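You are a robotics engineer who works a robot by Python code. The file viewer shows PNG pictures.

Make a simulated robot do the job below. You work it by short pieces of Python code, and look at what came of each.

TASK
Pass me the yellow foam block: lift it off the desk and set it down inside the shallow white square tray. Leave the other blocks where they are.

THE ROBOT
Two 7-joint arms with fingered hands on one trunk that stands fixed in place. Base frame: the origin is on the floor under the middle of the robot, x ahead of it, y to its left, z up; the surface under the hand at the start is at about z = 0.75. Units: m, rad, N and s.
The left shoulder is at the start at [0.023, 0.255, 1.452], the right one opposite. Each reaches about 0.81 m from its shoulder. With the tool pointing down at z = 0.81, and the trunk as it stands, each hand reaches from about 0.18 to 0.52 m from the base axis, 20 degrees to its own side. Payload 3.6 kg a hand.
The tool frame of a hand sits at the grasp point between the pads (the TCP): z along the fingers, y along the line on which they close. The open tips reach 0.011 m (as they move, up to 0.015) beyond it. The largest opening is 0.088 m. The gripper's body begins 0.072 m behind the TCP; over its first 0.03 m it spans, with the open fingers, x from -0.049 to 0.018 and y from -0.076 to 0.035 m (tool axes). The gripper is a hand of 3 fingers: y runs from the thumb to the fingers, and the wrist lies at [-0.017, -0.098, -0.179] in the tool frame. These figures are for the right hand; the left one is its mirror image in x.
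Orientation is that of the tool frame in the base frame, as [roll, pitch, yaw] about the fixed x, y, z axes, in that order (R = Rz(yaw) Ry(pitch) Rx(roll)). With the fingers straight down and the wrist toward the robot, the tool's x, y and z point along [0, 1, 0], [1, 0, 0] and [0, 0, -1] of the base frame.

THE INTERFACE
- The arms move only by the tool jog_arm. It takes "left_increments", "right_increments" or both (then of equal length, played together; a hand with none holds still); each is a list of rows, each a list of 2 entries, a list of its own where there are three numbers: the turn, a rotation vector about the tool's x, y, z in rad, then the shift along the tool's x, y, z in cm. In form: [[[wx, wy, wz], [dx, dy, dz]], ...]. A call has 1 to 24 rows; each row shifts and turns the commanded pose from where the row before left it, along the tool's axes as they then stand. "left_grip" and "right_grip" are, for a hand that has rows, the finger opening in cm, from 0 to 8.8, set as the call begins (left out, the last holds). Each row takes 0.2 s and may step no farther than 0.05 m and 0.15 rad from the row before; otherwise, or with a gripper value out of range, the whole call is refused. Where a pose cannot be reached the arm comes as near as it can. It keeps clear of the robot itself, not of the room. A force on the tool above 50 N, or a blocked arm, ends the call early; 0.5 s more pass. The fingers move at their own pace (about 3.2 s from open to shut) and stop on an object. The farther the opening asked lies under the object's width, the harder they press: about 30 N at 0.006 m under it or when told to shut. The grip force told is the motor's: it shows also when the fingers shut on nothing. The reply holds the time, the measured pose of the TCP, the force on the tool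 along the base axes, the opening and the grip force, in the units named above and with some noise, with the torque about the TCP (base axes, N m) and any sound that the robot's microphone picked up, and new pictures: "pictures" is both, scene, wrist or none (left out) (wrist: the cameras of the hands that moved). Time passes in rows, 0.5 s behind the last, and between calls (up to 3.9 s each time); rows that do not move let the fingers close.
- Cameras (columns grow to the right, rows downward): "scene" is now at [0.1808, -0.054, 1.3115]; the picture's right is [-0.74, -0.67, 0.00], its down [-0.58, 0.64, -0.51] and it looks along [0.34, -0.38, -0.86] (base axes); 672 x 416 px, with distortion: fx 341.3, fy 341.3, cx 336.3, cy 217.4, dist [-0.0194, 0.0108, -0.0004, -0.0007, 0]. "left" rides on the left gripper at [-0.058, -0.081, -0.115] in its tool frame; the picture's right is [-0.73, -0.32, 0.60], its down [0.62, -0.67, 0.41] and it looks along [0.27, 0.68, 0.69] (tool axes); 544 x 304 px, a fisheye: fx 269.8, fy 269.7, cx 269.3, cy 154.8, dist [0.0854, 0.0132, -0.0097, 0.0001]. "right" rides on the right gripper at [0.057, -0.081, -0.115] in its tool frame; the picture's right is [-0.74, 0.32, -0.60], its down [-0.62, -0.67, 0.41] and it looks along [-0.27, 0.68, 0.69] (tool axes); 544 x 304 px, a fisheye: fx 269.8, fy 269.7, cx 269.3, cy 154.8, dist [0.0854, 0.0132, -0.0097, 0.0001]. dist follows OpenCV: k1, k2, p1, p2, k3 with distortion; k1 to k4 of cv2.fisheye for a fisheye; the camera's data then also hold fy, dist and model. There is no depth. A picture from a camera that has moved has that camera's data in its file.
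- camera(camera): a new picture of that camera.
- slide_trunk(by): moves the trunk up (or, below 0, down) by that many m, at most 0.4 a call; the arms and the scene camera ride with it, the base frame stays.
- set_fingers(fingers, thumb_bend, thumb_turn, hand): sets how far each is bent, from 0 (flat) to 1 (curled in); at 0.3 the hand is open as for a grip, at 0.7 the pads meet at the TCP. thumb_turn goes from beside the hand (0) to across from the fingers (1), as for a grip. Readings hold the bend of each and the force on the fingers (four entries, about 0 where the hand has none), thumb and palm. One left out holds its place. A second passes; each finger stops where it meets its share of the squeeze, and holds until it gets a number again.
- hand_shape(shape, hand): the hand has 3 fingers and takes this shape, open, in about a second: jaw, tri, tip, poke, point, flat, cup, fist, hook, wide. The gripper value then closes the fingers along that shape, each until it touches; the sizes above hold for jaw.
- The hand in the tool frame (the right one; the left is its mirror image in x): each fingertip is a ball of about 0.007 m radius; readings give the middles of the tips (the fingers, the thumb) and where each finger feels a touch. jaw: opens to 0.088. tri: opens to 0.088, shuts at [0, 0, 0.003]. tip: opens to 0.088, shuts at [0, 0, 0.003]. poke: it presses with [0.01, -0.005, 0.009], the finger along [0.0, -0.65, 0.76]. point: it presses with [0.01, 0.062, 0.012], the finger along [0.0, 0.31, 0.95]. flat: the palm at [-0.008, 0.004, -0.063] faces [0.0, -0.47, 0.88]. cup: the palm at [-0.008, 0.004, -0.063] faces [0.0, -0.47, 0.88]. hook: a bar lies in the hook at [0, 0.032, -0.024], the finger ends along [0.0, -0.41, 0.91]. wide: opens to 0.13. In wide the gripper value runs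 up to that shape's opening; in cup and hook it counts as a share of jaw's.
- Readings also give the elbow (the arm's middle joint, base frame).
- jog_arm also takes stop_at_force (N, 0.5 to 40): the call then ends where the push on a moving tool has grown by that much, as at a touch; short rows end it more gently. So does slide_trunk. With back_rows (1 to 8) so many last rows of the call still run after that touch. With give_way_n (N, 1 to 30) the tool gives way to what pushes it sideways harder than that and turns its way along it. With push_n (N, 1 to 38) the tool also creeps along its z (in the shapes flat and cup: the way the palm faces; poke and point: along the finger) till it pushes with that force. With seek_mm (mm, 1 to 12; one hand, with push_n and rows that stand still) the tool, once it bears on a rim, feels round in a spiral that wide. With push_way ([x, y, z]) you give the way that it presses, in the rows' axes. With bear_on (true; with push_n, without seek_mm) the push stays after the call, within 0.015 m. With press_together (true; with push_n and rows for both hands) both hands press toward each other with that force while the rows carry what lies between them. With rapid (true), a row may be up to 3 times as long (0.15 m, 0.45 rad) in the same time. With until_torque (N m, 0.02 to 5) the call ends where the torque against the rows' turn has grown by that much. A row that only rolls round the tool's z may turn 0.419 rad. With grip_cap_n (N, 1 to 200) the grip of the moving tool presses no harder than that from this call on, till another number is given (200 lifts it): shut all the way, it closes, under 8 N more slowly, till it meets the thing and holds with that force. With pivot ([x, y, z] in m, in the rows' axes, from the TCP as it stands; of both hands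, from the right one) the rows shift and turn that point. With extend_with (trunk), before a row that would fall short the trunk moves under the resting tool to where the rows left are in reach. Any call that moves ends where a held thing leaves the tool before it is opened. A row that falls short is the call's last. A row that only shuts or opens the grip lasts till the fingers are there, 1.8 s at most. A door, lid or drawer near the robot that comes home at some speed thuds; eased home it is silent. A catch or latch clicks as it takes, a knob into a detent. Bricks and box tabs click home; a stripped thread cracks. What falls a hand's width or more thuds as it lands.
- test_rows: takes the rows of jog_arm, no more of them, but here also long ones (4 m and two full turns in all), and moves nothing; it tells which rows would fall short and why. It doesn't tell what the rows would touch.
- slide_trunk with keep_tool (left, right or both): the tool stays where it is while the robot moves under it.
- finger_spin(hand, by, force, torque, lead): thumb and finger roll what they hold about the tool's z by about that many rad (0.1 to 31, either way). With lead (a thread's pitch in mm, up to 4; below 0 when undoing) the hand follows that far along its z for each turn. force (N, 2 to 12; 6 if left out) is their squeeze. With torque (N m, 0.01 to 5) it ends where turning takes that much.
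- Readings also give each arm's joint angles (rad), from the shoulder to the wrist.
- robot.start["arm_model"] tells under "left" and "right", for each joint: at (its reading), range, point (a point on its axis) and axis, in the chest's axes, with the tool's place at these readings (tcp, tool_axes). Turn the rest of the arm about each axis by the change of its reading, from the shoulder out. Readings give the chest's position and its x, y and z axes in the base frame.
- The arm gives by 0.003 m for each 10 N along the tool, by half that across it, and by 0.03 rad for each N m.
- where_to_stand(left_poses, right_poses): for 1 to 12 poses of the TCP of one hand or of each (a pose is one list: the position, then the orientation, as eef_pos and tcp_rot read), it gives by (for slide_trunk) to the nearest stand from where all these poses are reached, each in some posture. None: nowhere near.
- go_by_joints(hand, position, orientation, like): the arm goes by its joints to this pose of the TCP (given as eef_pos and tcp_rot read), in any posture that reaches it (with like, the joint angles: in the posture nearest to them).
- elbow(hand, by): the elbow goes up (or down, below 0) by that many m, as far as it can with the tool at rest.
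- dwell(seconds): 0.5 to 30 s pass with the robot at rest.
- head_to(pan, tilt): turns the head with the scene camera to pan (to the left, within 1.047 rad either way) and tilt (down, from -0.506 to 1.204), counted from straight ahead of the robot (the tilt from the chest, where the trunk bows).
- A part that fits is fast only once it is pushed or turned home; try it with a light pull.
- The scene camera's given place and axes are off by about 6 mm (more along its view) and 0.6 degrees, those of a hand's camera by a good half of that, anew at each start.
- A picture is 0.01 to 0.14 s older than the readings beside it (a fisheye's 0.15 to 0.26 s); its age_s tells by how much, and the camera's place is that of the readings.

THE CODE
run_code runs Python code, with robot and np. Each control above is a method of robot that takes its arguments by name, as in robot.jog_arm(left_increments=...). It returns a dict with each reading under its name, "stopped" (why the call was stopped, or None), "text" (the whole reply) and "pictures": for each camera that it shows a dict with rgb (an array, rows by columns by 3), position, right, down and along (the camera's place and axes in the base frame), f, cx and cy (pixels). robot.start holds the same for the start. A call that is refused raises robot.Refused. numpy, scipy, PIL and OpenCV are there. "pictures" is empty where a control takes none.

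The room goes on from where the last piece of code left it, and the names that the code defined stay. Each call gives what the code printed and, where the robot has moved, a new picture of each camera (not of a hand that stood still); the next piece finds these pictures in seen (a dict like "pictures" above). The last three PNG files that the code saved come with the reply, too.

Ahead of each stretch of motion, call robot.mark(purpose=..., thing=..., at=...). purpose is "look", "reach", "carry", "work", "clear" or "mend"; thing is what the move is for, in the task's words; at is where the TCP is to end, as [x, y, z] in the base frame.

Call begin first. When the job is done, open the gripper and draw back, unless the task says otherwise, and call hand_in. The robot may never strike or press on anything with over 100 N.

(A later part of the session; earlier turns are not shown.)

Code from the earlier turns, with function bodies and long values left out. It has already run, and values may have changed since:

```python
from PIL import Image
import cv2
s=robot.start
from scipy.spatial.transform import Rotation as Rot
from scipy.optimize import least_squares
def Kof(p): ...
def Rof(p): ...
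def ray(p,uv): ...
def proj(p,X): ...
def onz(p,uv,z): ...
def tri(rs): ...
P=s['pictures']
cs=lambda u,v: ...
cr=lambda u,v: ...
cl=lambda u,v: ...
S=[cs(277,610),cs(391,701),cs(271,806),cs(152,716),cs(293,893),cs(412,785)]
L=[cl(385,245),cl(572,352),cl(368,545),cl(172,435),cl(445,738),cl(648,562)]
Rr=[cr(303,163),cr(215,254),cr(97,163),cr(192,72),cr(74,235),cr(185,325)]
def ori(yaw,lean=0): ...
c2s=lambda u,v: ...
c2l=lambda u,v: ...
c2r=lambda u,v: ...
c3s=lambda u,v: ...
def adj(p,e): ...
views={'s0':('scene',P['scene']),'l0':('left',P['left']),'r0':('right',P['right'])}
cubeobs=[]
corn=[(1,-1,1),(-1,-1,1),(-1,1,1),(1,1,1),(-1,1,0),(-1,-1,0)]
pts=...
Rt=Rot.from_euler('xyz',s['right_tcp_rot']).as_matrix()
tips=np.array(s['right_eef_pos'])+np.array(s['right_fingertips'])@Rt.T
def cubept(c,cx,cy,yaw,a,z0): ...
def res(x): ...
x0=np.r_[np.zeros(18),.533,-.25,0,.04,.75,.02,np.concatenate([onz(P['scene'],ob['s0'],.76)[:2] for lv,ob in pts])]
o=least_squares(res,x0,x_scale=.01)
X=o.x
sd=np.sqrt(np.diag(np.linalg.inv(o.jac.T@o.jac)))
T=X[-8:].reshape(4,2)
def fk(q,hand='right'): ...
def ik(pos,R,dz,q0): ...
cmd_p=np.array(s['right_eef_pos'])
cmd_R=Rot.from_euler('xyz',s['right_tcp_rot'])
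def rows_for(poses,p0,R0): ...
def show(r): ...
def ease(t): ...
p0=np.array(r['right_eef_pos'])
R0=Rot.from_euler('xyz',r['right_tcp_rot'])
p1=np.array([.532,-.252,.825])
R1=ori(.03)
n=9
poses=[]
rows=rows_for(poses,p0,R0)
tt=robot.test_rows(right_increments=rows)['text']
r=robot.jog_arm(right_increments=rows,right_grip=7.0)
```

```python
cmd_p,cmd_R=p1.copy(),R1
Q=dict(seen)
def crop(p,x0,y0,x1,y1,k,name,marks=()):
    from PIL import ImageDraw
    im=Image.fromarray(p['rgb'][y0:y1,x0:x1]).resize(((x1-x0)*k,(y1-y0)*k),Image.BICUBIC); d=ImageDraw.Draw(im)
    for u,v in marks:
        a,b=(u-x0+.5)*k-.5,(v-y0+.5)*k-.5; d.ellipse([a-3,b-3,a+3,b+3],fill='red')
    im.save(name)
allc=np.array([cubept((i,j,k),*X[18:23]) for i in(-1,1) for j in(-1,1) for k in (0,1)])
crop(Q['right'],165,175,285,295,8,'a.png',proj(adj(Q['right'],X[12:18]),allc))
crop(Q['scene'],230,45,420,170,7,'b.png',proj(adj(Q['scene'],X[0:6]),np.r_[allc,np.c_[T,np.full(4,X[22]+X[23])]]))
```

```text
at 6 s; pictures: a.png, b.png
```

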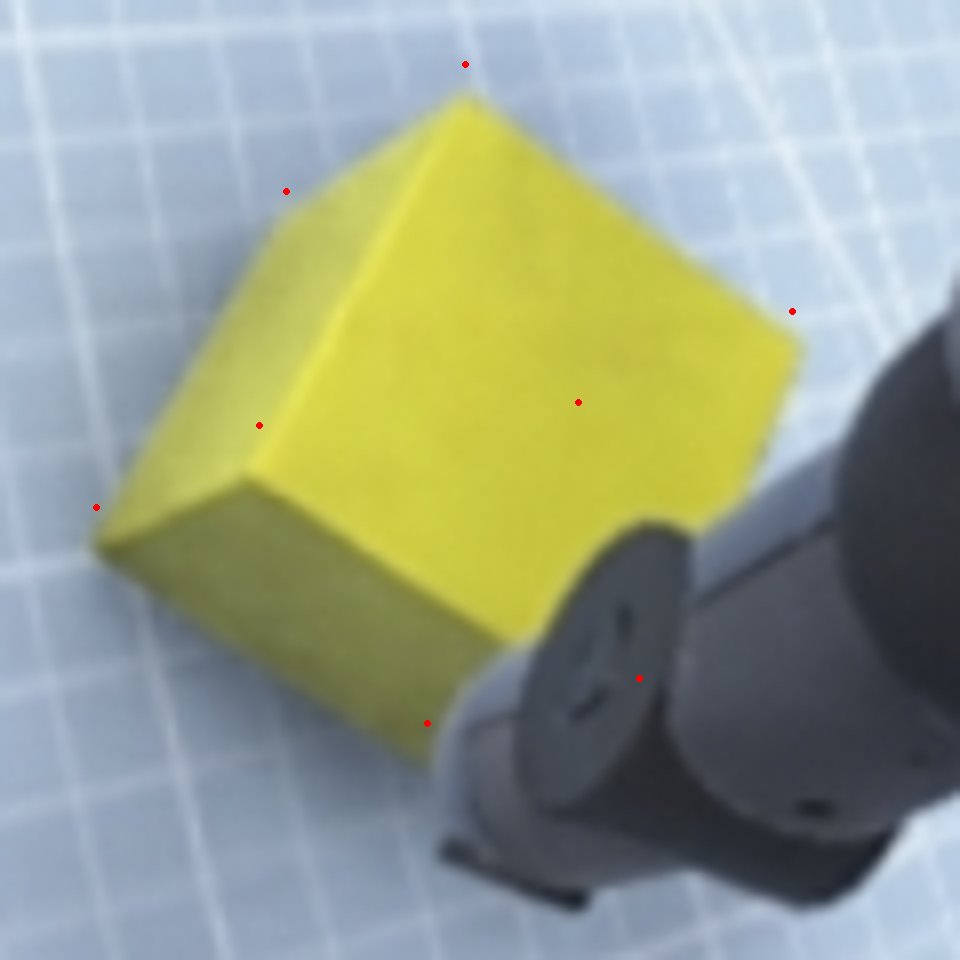

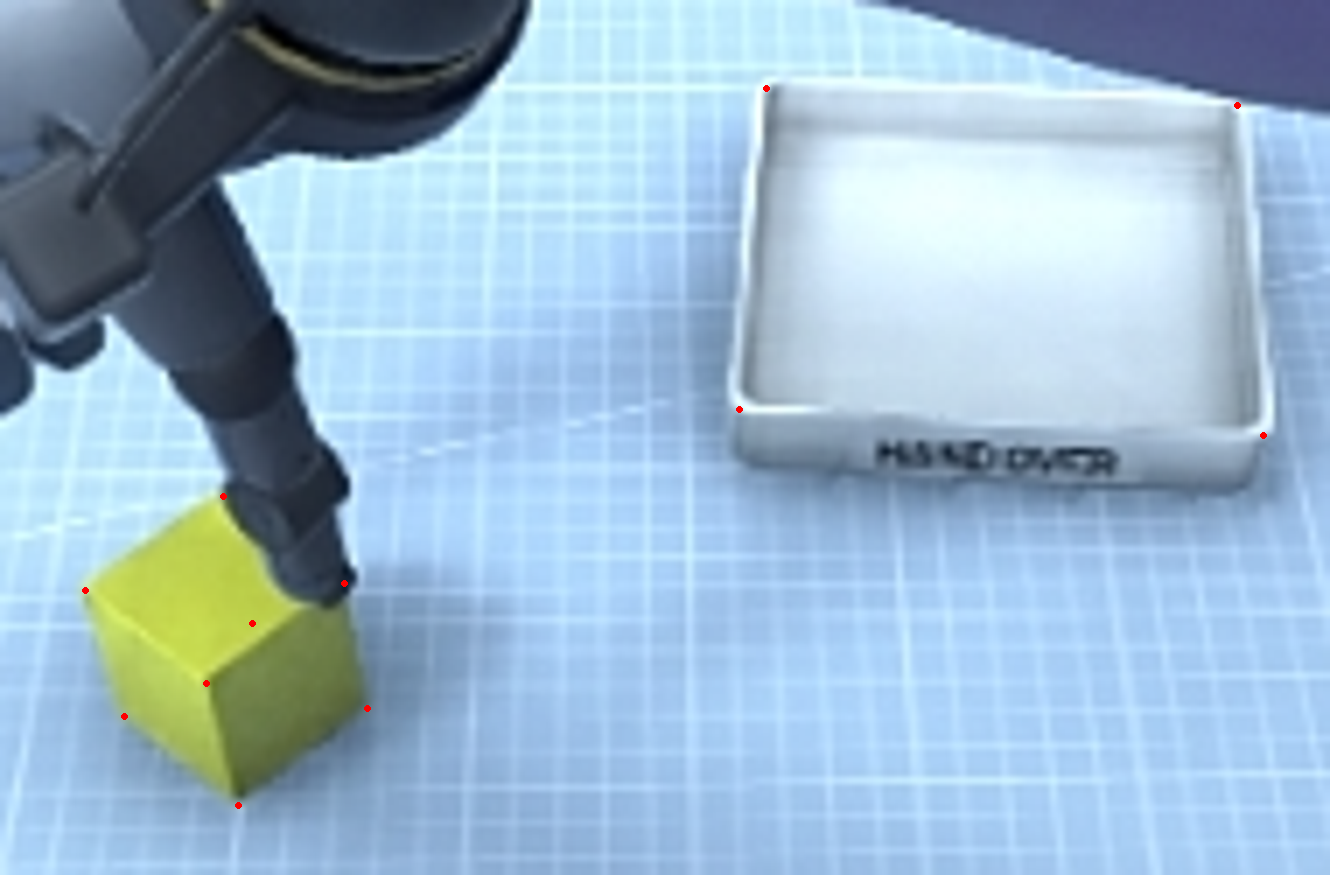

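```python
def cc(x0,y0,k): return lambda u,v:(x0+(u+.5)/k-.5,y0+(v+.5)/k-.5)
fresh=robot.camera(camera='right'); F=fresh['pictures']['right']
print(Q['right']['position'],F['position'],Q['right']['along'],F['along'])
g=lambda p:cv2.cvtColor(p['rgb'][170:260,150:240],cv2.COLOR_RGB2GRAY).astype(np.float32)
W=np.eye(2,3,dtype=np.float32); _,W=cv2.findTransformECC(g(Q['right']),g(F),W,cv2.MOTION_TRANSLATION); sh=W[:,2]; print(sh)
a_=cc(165,175,8); b_=cc(230,45,7)
views['r1']=('right',F); views['s1']=('scene',Q['scene'])
for c,uv in [((1,1,1),(467,88)),((1,-1,1),(808,343)),((-1,1,1),(247,474)),((-1,1,0),(86,549)),((1,1,0),(284,217))]: cubeobs.append(('r1',c,np.array(a_(*uv))+sh))
for c,uv in [((1,1,1),(83,591)),((-1,1,1),(206,680)),((-1,1,0),(237,802)),((-1,-1,0),(367,705)),((1,1,0),(124,717))]: cubeobs.append(('s1',c,b_(*uv)))
for i,uv in enumerate([(765,84),(738,404),(1266,431),(1240,103)]): pts[-4+i][1]['s1']=b_(*uv)
o=least_squares(res,X,x_scale=.01); X=o.x
sd=np.sqrt(np.diag(np.linalg.inv(o.jac.T@o.jac)))
print(2*o.cost,len(o.fun),X[:18].reshape(3,6),X[18:24],sd[18:24]); T=X[-8:].reshape(4,2); print(T,T.mean(0),np.linalg.norm(T-np.roll(T,1,0),axis=1))
allc=np.array([cubept((i,j,k),*X[18:23]) for i in(-1,1) for j in(-1,1) for k in (0,1)])
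crop(F,165,175,285,295,8,'a.png',proj(adj(F,X[12:18]),allc))
print(fresh['text'])
```

```text
[ 0.4489 -0.1959  0.9404] [ 0.4489 -0.1959  0.9404] [ 0.6849 -0.2499 -0.6844] [ 0.6849 -0.2499 -0.6844]
[ 0.0044 -0.014 ]
52.01838253891803 161 [[ 0.006  -0.0056 -0.0005 -0.0041  0.0096 -0.0051]
 [-0.0003 -0.0013 -0.     -0.0041  0.0015 -0.0022]
 [-0.0012  0.0009 -0.0043 -0.0001 -0.0081 -0.0004]] [ 0.5259 -0.2498  0.0362  0.039   0.75    0.0213] [0.002  0.0019 0.0052 0.0002 0.0022 0.0019]
[[ 0.5792 -0.4752]
 [ 0.4992 -0.3827]
 [ 0.4058 -0.4635]
 [ 0.4865 -0.5577]] [ 0.4927 -0.4698] [0.1241 0.1223 0.1236 0.1241]
taken
at 6 s; pictures: a.png
```

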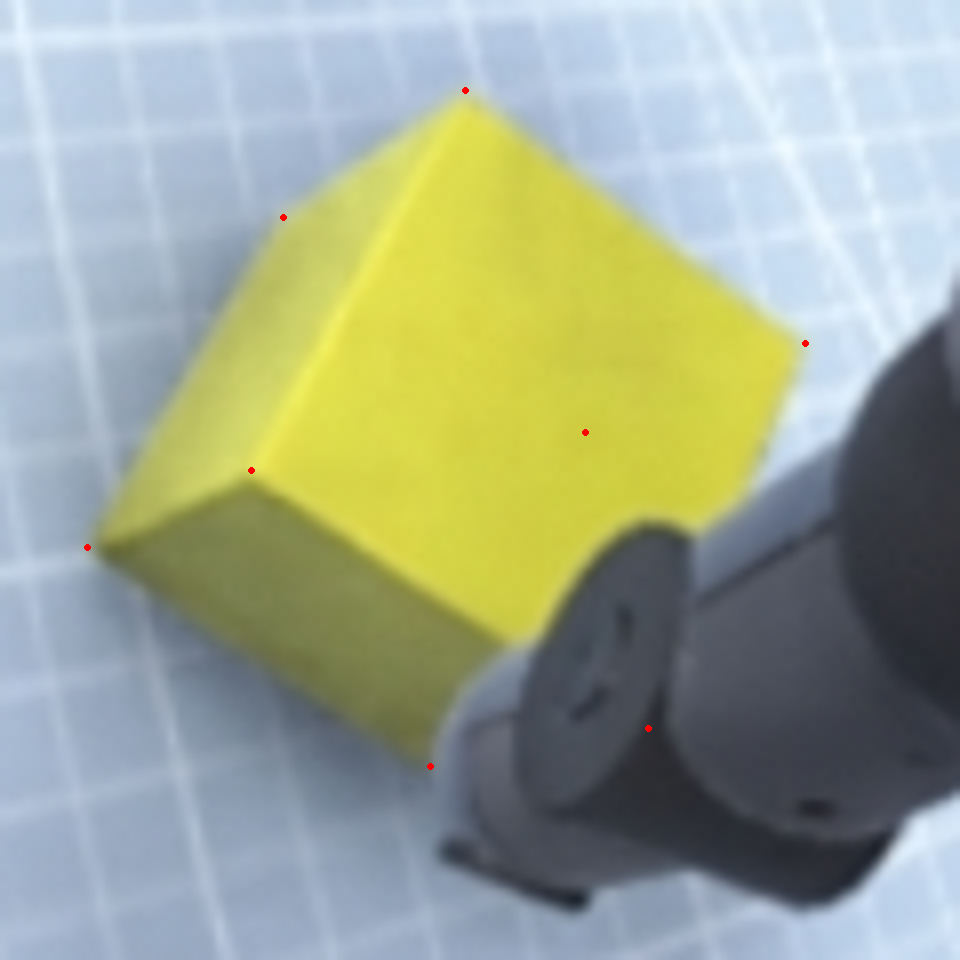

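```python
def line(p0,R0,p1,R1,n):
    return [(p0+(p1-p0)*ease(i/n),R0*Rot.from_rotvec((R0.inv()*R1).as_rotvec()*ease(i/n))) for i in range(1,n+1)]
cmd_p=np.array(r['right_eef_pos'])
pg=np.array([.526,-.250,.773]); Rg=ori(.037)
robot.mark(purpose='reach',thing='yellow foam block',at=pg.tolist())
r=robot.jog_arm(right_increments=rows_for(line(cmd_p,cmd_R,pg,Rg,5),cmd_p,cmd_R)); show(r)
cmd_p,cmd_R=pg,Rg
assert r['stopped'] is None and np.linalg.norm(r['right_force'])<4 and np.linalg.norm(np.array(r['right_eef_pos'])-pg)<.004
Z=[[0,0,0],[0,0,0]]
r=robot.jog_arm(right_increments=[Z],right_grip=2.8,grip_cap_n=10); print(r['text'])
```

```text
{'stopped': None, 'clock': 7.2, 'left_eef_pos': [0.2846, -0.0366, 0.8188], 'left_force': [0.0, 0.2, 0.2], 'right_eef_pos': [0.5273, -0.2508, 0.773], 'right_tcp_rot': [3.139, 0.0, 1.607], 'right_force': [-0.2, 0.2, -0.3], 'right_torque': [-0.02, 0.0, -0.02], 'right_gripper_width': 0.0712, 'right_gripper_force': 0.0, 'right_finger forces': [0.0, 0.0, 0.0, 0.1, 0.0, 0.0], 'right_fingertips': [[0.0101, 0.0421, 0.0029], [-0.0107, 0.0424, 0.0034], [0.0005, -0.0424, 0.0034]], 'right_joint angles': [0.389, 0.379, -0.553, 1.243, 0.229, -0.784, 0.452], 'chest position': [0.0195, -0.0015, 1.3004]}
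clock: 8.6
left_eef_pos: [0.2846, -0.0366, 0.8188]
left_tcp_rot: [-3.139, -0.003, 1.57]
left_force: [0.1, -0.5, -0.4]
left_mean force: [0.04, -0.38, 0.02]
left_torque: [-0.01, -0.03, -0.02]
left_gripper_width: 0.0876
left_gripper_force: 0.0
left_shape: jaw
left_bend: [0.3, 0.3, 0.97]
left_finger forces: [0.0, 0.1, 0.0, 0.0, 0.1, 0.0]
left_fingertips: [[-0.0096, 0.0503, 0.0027], [0.0099, 0.0507, 0.0029], [0.0001, -0.0514, 0.0015]]
left_joint angles: [0.127, 0.066, -1.178, 1.731, -0.494, -1.456, 1.185]
left_elbow: [0.0764, 0.2474, 0.9899]
right_eef_pos: [0.5274, -0.251, 0.7733]
right_tcp_rot: [3.139, 0.001, 1.607]
right_force: [-0.8, -0.7, 0.0]
right_mean force: [-0.31, 0.12, -0.05]
right_torque: [0.04, 0.01, 0.01]
right_gripper_width: 0.0359
right_gripper_force: 10.5
right_shape: jaw
right_bend: [0.56, 0.51, 1.0]
right_finger forces: [4.2, 4.1, 0.0, 0.1, 8.4, 0.0]
right_fingertips: [[0.0102, 0.0234, 0.0034], [-0.0098, 0.0226, 0.003], [0.0, -0.0276, 0.0019]]
right_touch: [[0.0105, 0.0173, 0.0028], [-0.01, 0.0184, 0.0022], [-0.0003, -0.0214, 0.0024]]
right_joint angles: [0.389, 0.379, -0.553, 1.243, 0.229, -0.784, 0.454]
right_elbow: [0.1595, -0.3544, 1.0295]
right joints allow a turn about the tool's z of: [1.571, -1.222]
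trunk travel left (down, up): [-0.443, 0.314]
chest position: [0.0195, -0.0014, 1.3004]
chest axes: [[0.999, 0.0, -0.0451], [0.0, 1.0, 0.0007], [0.0451, -0.0007, 0.999]]
head pan, tilt: [-0.801, 1.035]
at 9 s; pictures: scene, right
```

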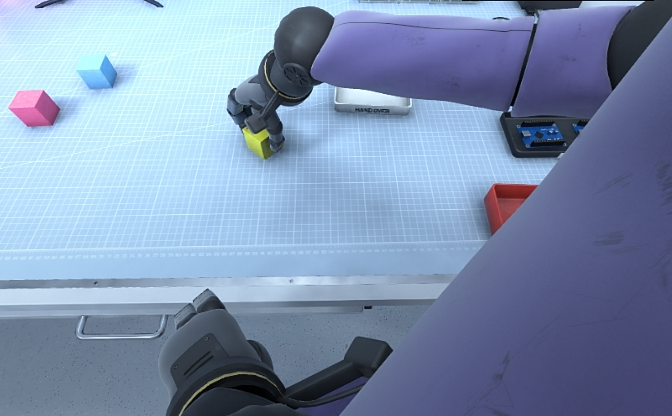

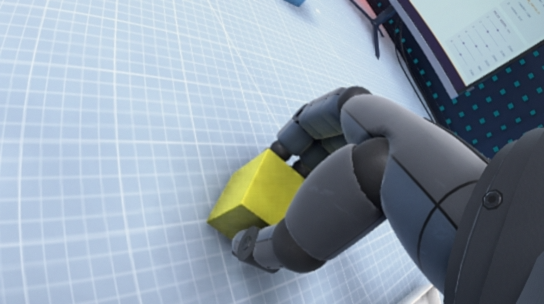

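```python
pt=np.array([.494,-.470,.792]); Rt_=ori(-.25)
B=[cmd_p,cmd_p+[0,0,.10],np.array([pt[0],pt[1],.875]),pt]
n=15; poses=[]
for i in range(1,n+1):
    u=i/n; t=.5*u+.5*ease(u)
    p=(1-t)**3*B[0]+3*(1-t)**2*t*B[1]+3*(1-t)*t*t*B[2]+t**3*B[3]
    poses.append((p,cmd_R*Rot.from_rotvec((cmd_R.inv()*Rt_).as_rotvec()*ease(t))))
print(np.array([p for p,_ in poses]))
rows=rows_for(poses,cmd_p,cmd_R)
tt=robot.test_rows(right_increments=rows+[[[0,0,0],[0,0,2.2]]])['text']; print(tt)
assert 'every row' in tt
robot.mark(purpose='carry',thing='yellow foam block',at=[.494,-.470,.776])
r=robot.jog_arm(right_increments=rows); show(r)
cmd_p,cmd_R=pt,Rt_
```

```text
[[ 0.5259 -0.251   0.7844]
 [ 0.5253 -0.2551  0.7979]
 [ 0.524  -0.2637  0.8119]
 [ 0.522  -0.2775  0.8251]
 [ 0.5192 -0.2965  0.8364]
 [ 0.5158 -0.3199  0.8449]
 [ 0.512  -0.3463  0.85  ]
 [ 0.508  -0.3737  0.8513]
 [ 0.5042 -0.4001  0.8489]
 [ 0.5008 -0.4235  0.8431]
 [ 0.498  -0.4425  0.8344]
 [ 0.496  -0.4563  0.8239]
 [ 0.4947 -0.4649  0.8125]
 [ 0.4941 -0.469   0.8015]
 [ 0.494  -0.47    0.792 ]]
every row is in reach
right fingertips at the last pose, as now bent (base frame): [[0.519, -0.468, 0.768], [0.514, -0.487, 0.768], [0.467, -0.465, 0.769]]
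{'stopped': None, 'clock': 12.8, 'left_eef_pos': [0.2846, -0.0368, 0.8187], 'left_force': [-0.5, -0.3, -0.2], 'right_eef_pos': [0.4924, -0.4731, 0.793], 'right_tcp_rot': [3.14, 0.003, 1.322], 'right_force': [-0.1, -0.2, -0.1], 'right_torque': [0.0, -0.03, -0.03], 'right_gripper_width': 0.0354, 'right_gripper_force': 9.9, 'right_finger forces': [4.8, 4.4, 0.0, 0.0, 9.3, 0.0], 'right_fingertips': [[0.0102, 0.0234, 0.0034], [-0.0098, 0.0226, 0.003], [0.0, -0.0276, 0.0019]], 'right_joint angles': [0.269, 0.691, -0.33, 1.218, 0.501, -0.702, 0.401], 'chest position': [0.0191, -0.0011, 1.3014]}
at 13 s; pictures: scene, right
```

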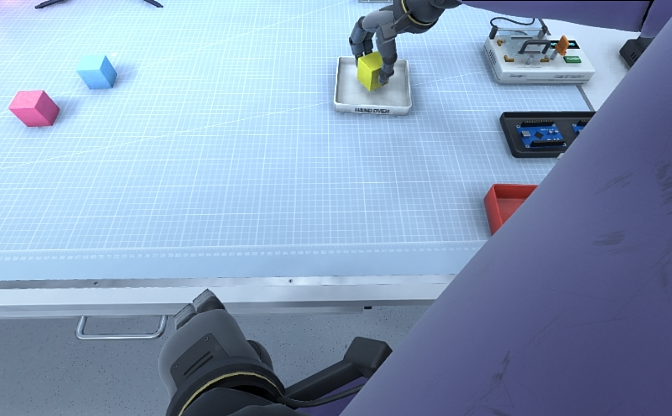

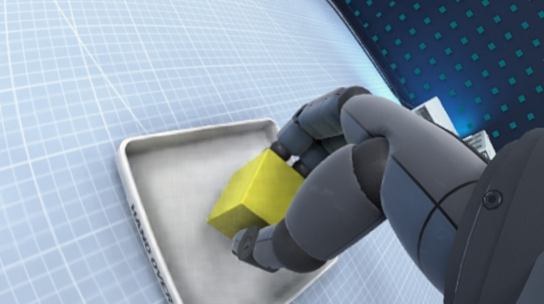

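```python
rows=[[[0,0,0],[0,0,d]] for d in (.45,.45,.35,.25,.2,.15,.15,.1)]
r=robot.jog_arm(right_increments=rows,stop_at_force=2.5); show(r)
```

```text
{'stopped': "stopped in row 8 (right hand): the force on the tool changed by as much as was asked; the commanded pose now lies on the row's line, as far along as the tool got", 'clock': 14.8, 'left_eef_pos': [0.2846, -0.0369, 0.8188], 'left_force': [-0.5, 0.4, 0.5], 'right_eef_pos': [0.4946, -0.4737, 0.7765], 'right_tcp_rot': [3.14, 0.003, 1.322], 'right_force': [-0.2, 0.4, 0.2], 'right_torque': [-0.03, -0.03, 0.0], 'right_gripper_width': 0.0353, 'right_gripper_force': 10.1, 'right_finger forces': [4.8, 4.5, 0.0, 0.0, 9.5, 0.0], 'right_fingertips': [[0.0102, 0.0234, 0.0034], [-0.0098, 0.0226, 0.003], [0.0, -0.0276, 0.0019]], 'right_joint angles': [0.29, 0.663, -0.346, 1.136, 0.506, -0.646, 0.372], 'chest position': [0.019, -0.001, 1.3014]}
at 15 s; pictures: scene, right
```

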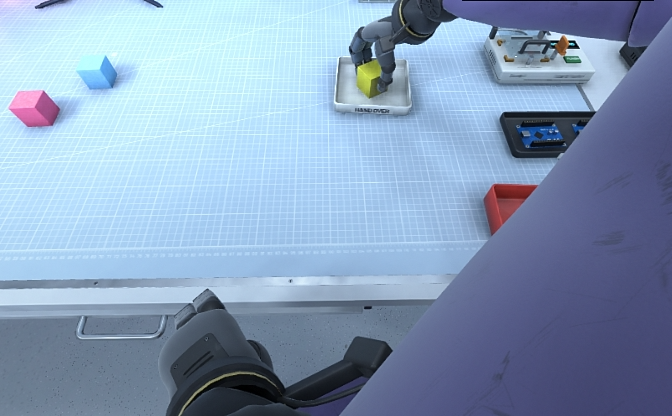

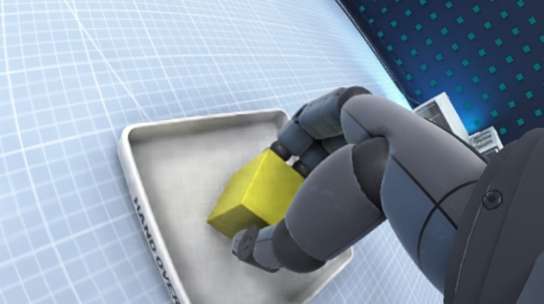

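```python
pe=np.array([.41,-.43,.92])
robot.mark(purpose='clear',thing='yellow foam block',at=pe.tolist())
r=robot.jog_arm(right_increments=[Z],right_grip=6.5); show(r)
assert r['right_gripper_width']>.055 and max(r['right_finger forces'])<1
cmd_p=np.array(r['right_eef_pos'])
B=[cmd_p,cmd_p+[0,0,.08],cmd_p+[0,0,.12],pe]; n=8; poses=[]
for i in range(1,n+1):
    u=i/n; t=.4*u+.6*ease(u)
    poses.append(((1-t)**3*B[0]+3*(1-t)**2*t*B[1]+3*(1-t)*t*t*B[2]+t**3*B[3],cmd_R))
r=robot.jog_arm(right_increments=rows_for(poses,cmd_p,cmd_R)); show(r)
E=robot.camera(camera='scene')['pictures']['scene']
crop(E,310,35,440,135,8,'a.png',proj(adj(E,X[0:6]),np.c_[T,np.full(4,X[22]+X[23])]))
```

```text
{'stopped': None, 'clock': 15.9, 'left_eef_pos': [0.2846, -0.0368, 0.8188], 'left_force': [-0.3, -0.1, -1.1], 'right_eef_pos': [0.4938, -0.4726, 0.7765], 'right_tcp_rot': [3.14, 0.003, 1.322], 'right_force': [0.2, 0.9, -0.1], 'right_torque': [0.01, 0.01, -0.01], 'right_gripper_width': 0.064, 'right_gripper_force': 0.1, 'right_finger forces': [0.0, 0.1, 0.0, 0.0, 0.0, 0.1], 'right_fingertips': [[0.0102, 0.0391, 0.0028], [-0.0101, 0.0391, 0.0027], [-0.0001, -0.0411, 0.0025]], 'right_joint angles': [0.288, 0.661, -0.346, 1.136, 0.504, -0.646, 0.374], 'chest position': [0.0191, -0.0011, 1.3014]}
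{'stopped': None, 'clock': 18.0, 'left_eef_pos': [0.2846, -0.0367, 0.8187], 'left_force': [-0.6, -0.2, 0.1], 'right_eef_pos': [0.4089, -0.4285, 0.9189], 'right_tcp_rot': [3.139, 0.002, 1.322], 'right_force': [0.2, -0.4, -0.1], 'right_torque': [0.02, 0.03, 0.0], 'right_gripper_width': 0.0645, 'right_gripper_force': 0.0, 'right_finger forces': [0.0, 0.1, 0.0, 0.1, 0.0, 0.0], 'right_fingertips': [[0.0106, 0.0398, 0.0035], [-0.0106, 0.04, 0.0032], [-0.0001, -0.0411, 0.0025]], 'right_joint angles': [-0.136, 0.932, -0.072, 1.991, 0.469, -1.082, 0.724], 'chest position': [0.0186, -0.0011, 1.3014]}
at 18 s; pictures: scene, right, a.png
```

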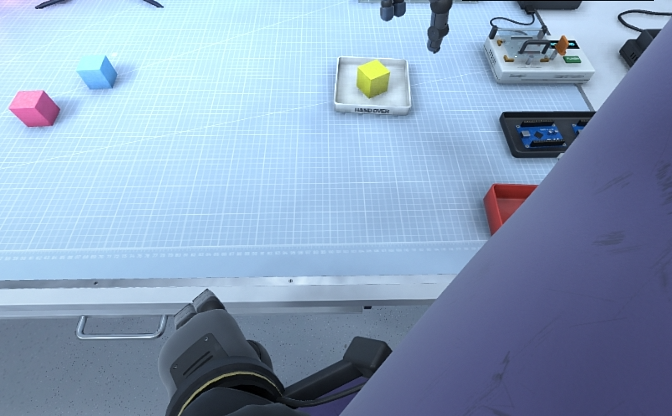

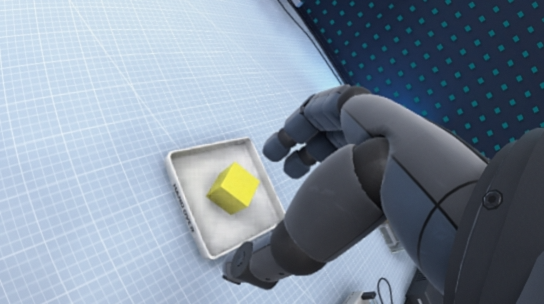

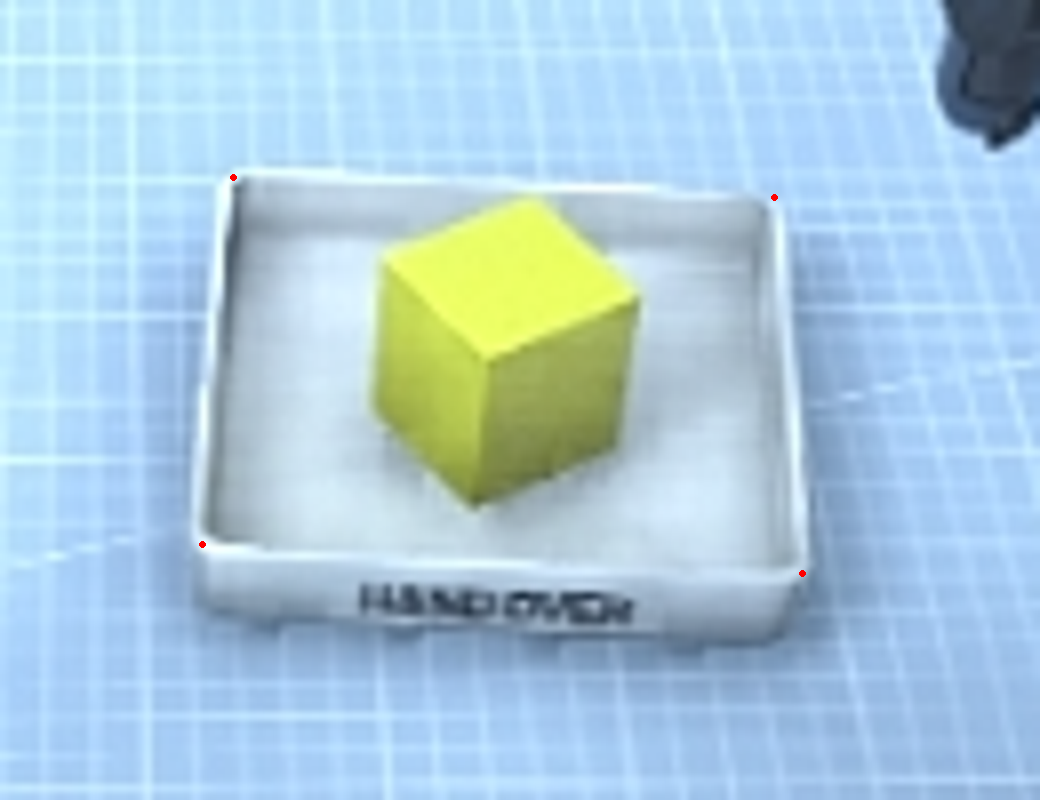

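Request:
hand_in()

```text
Handed in.
```

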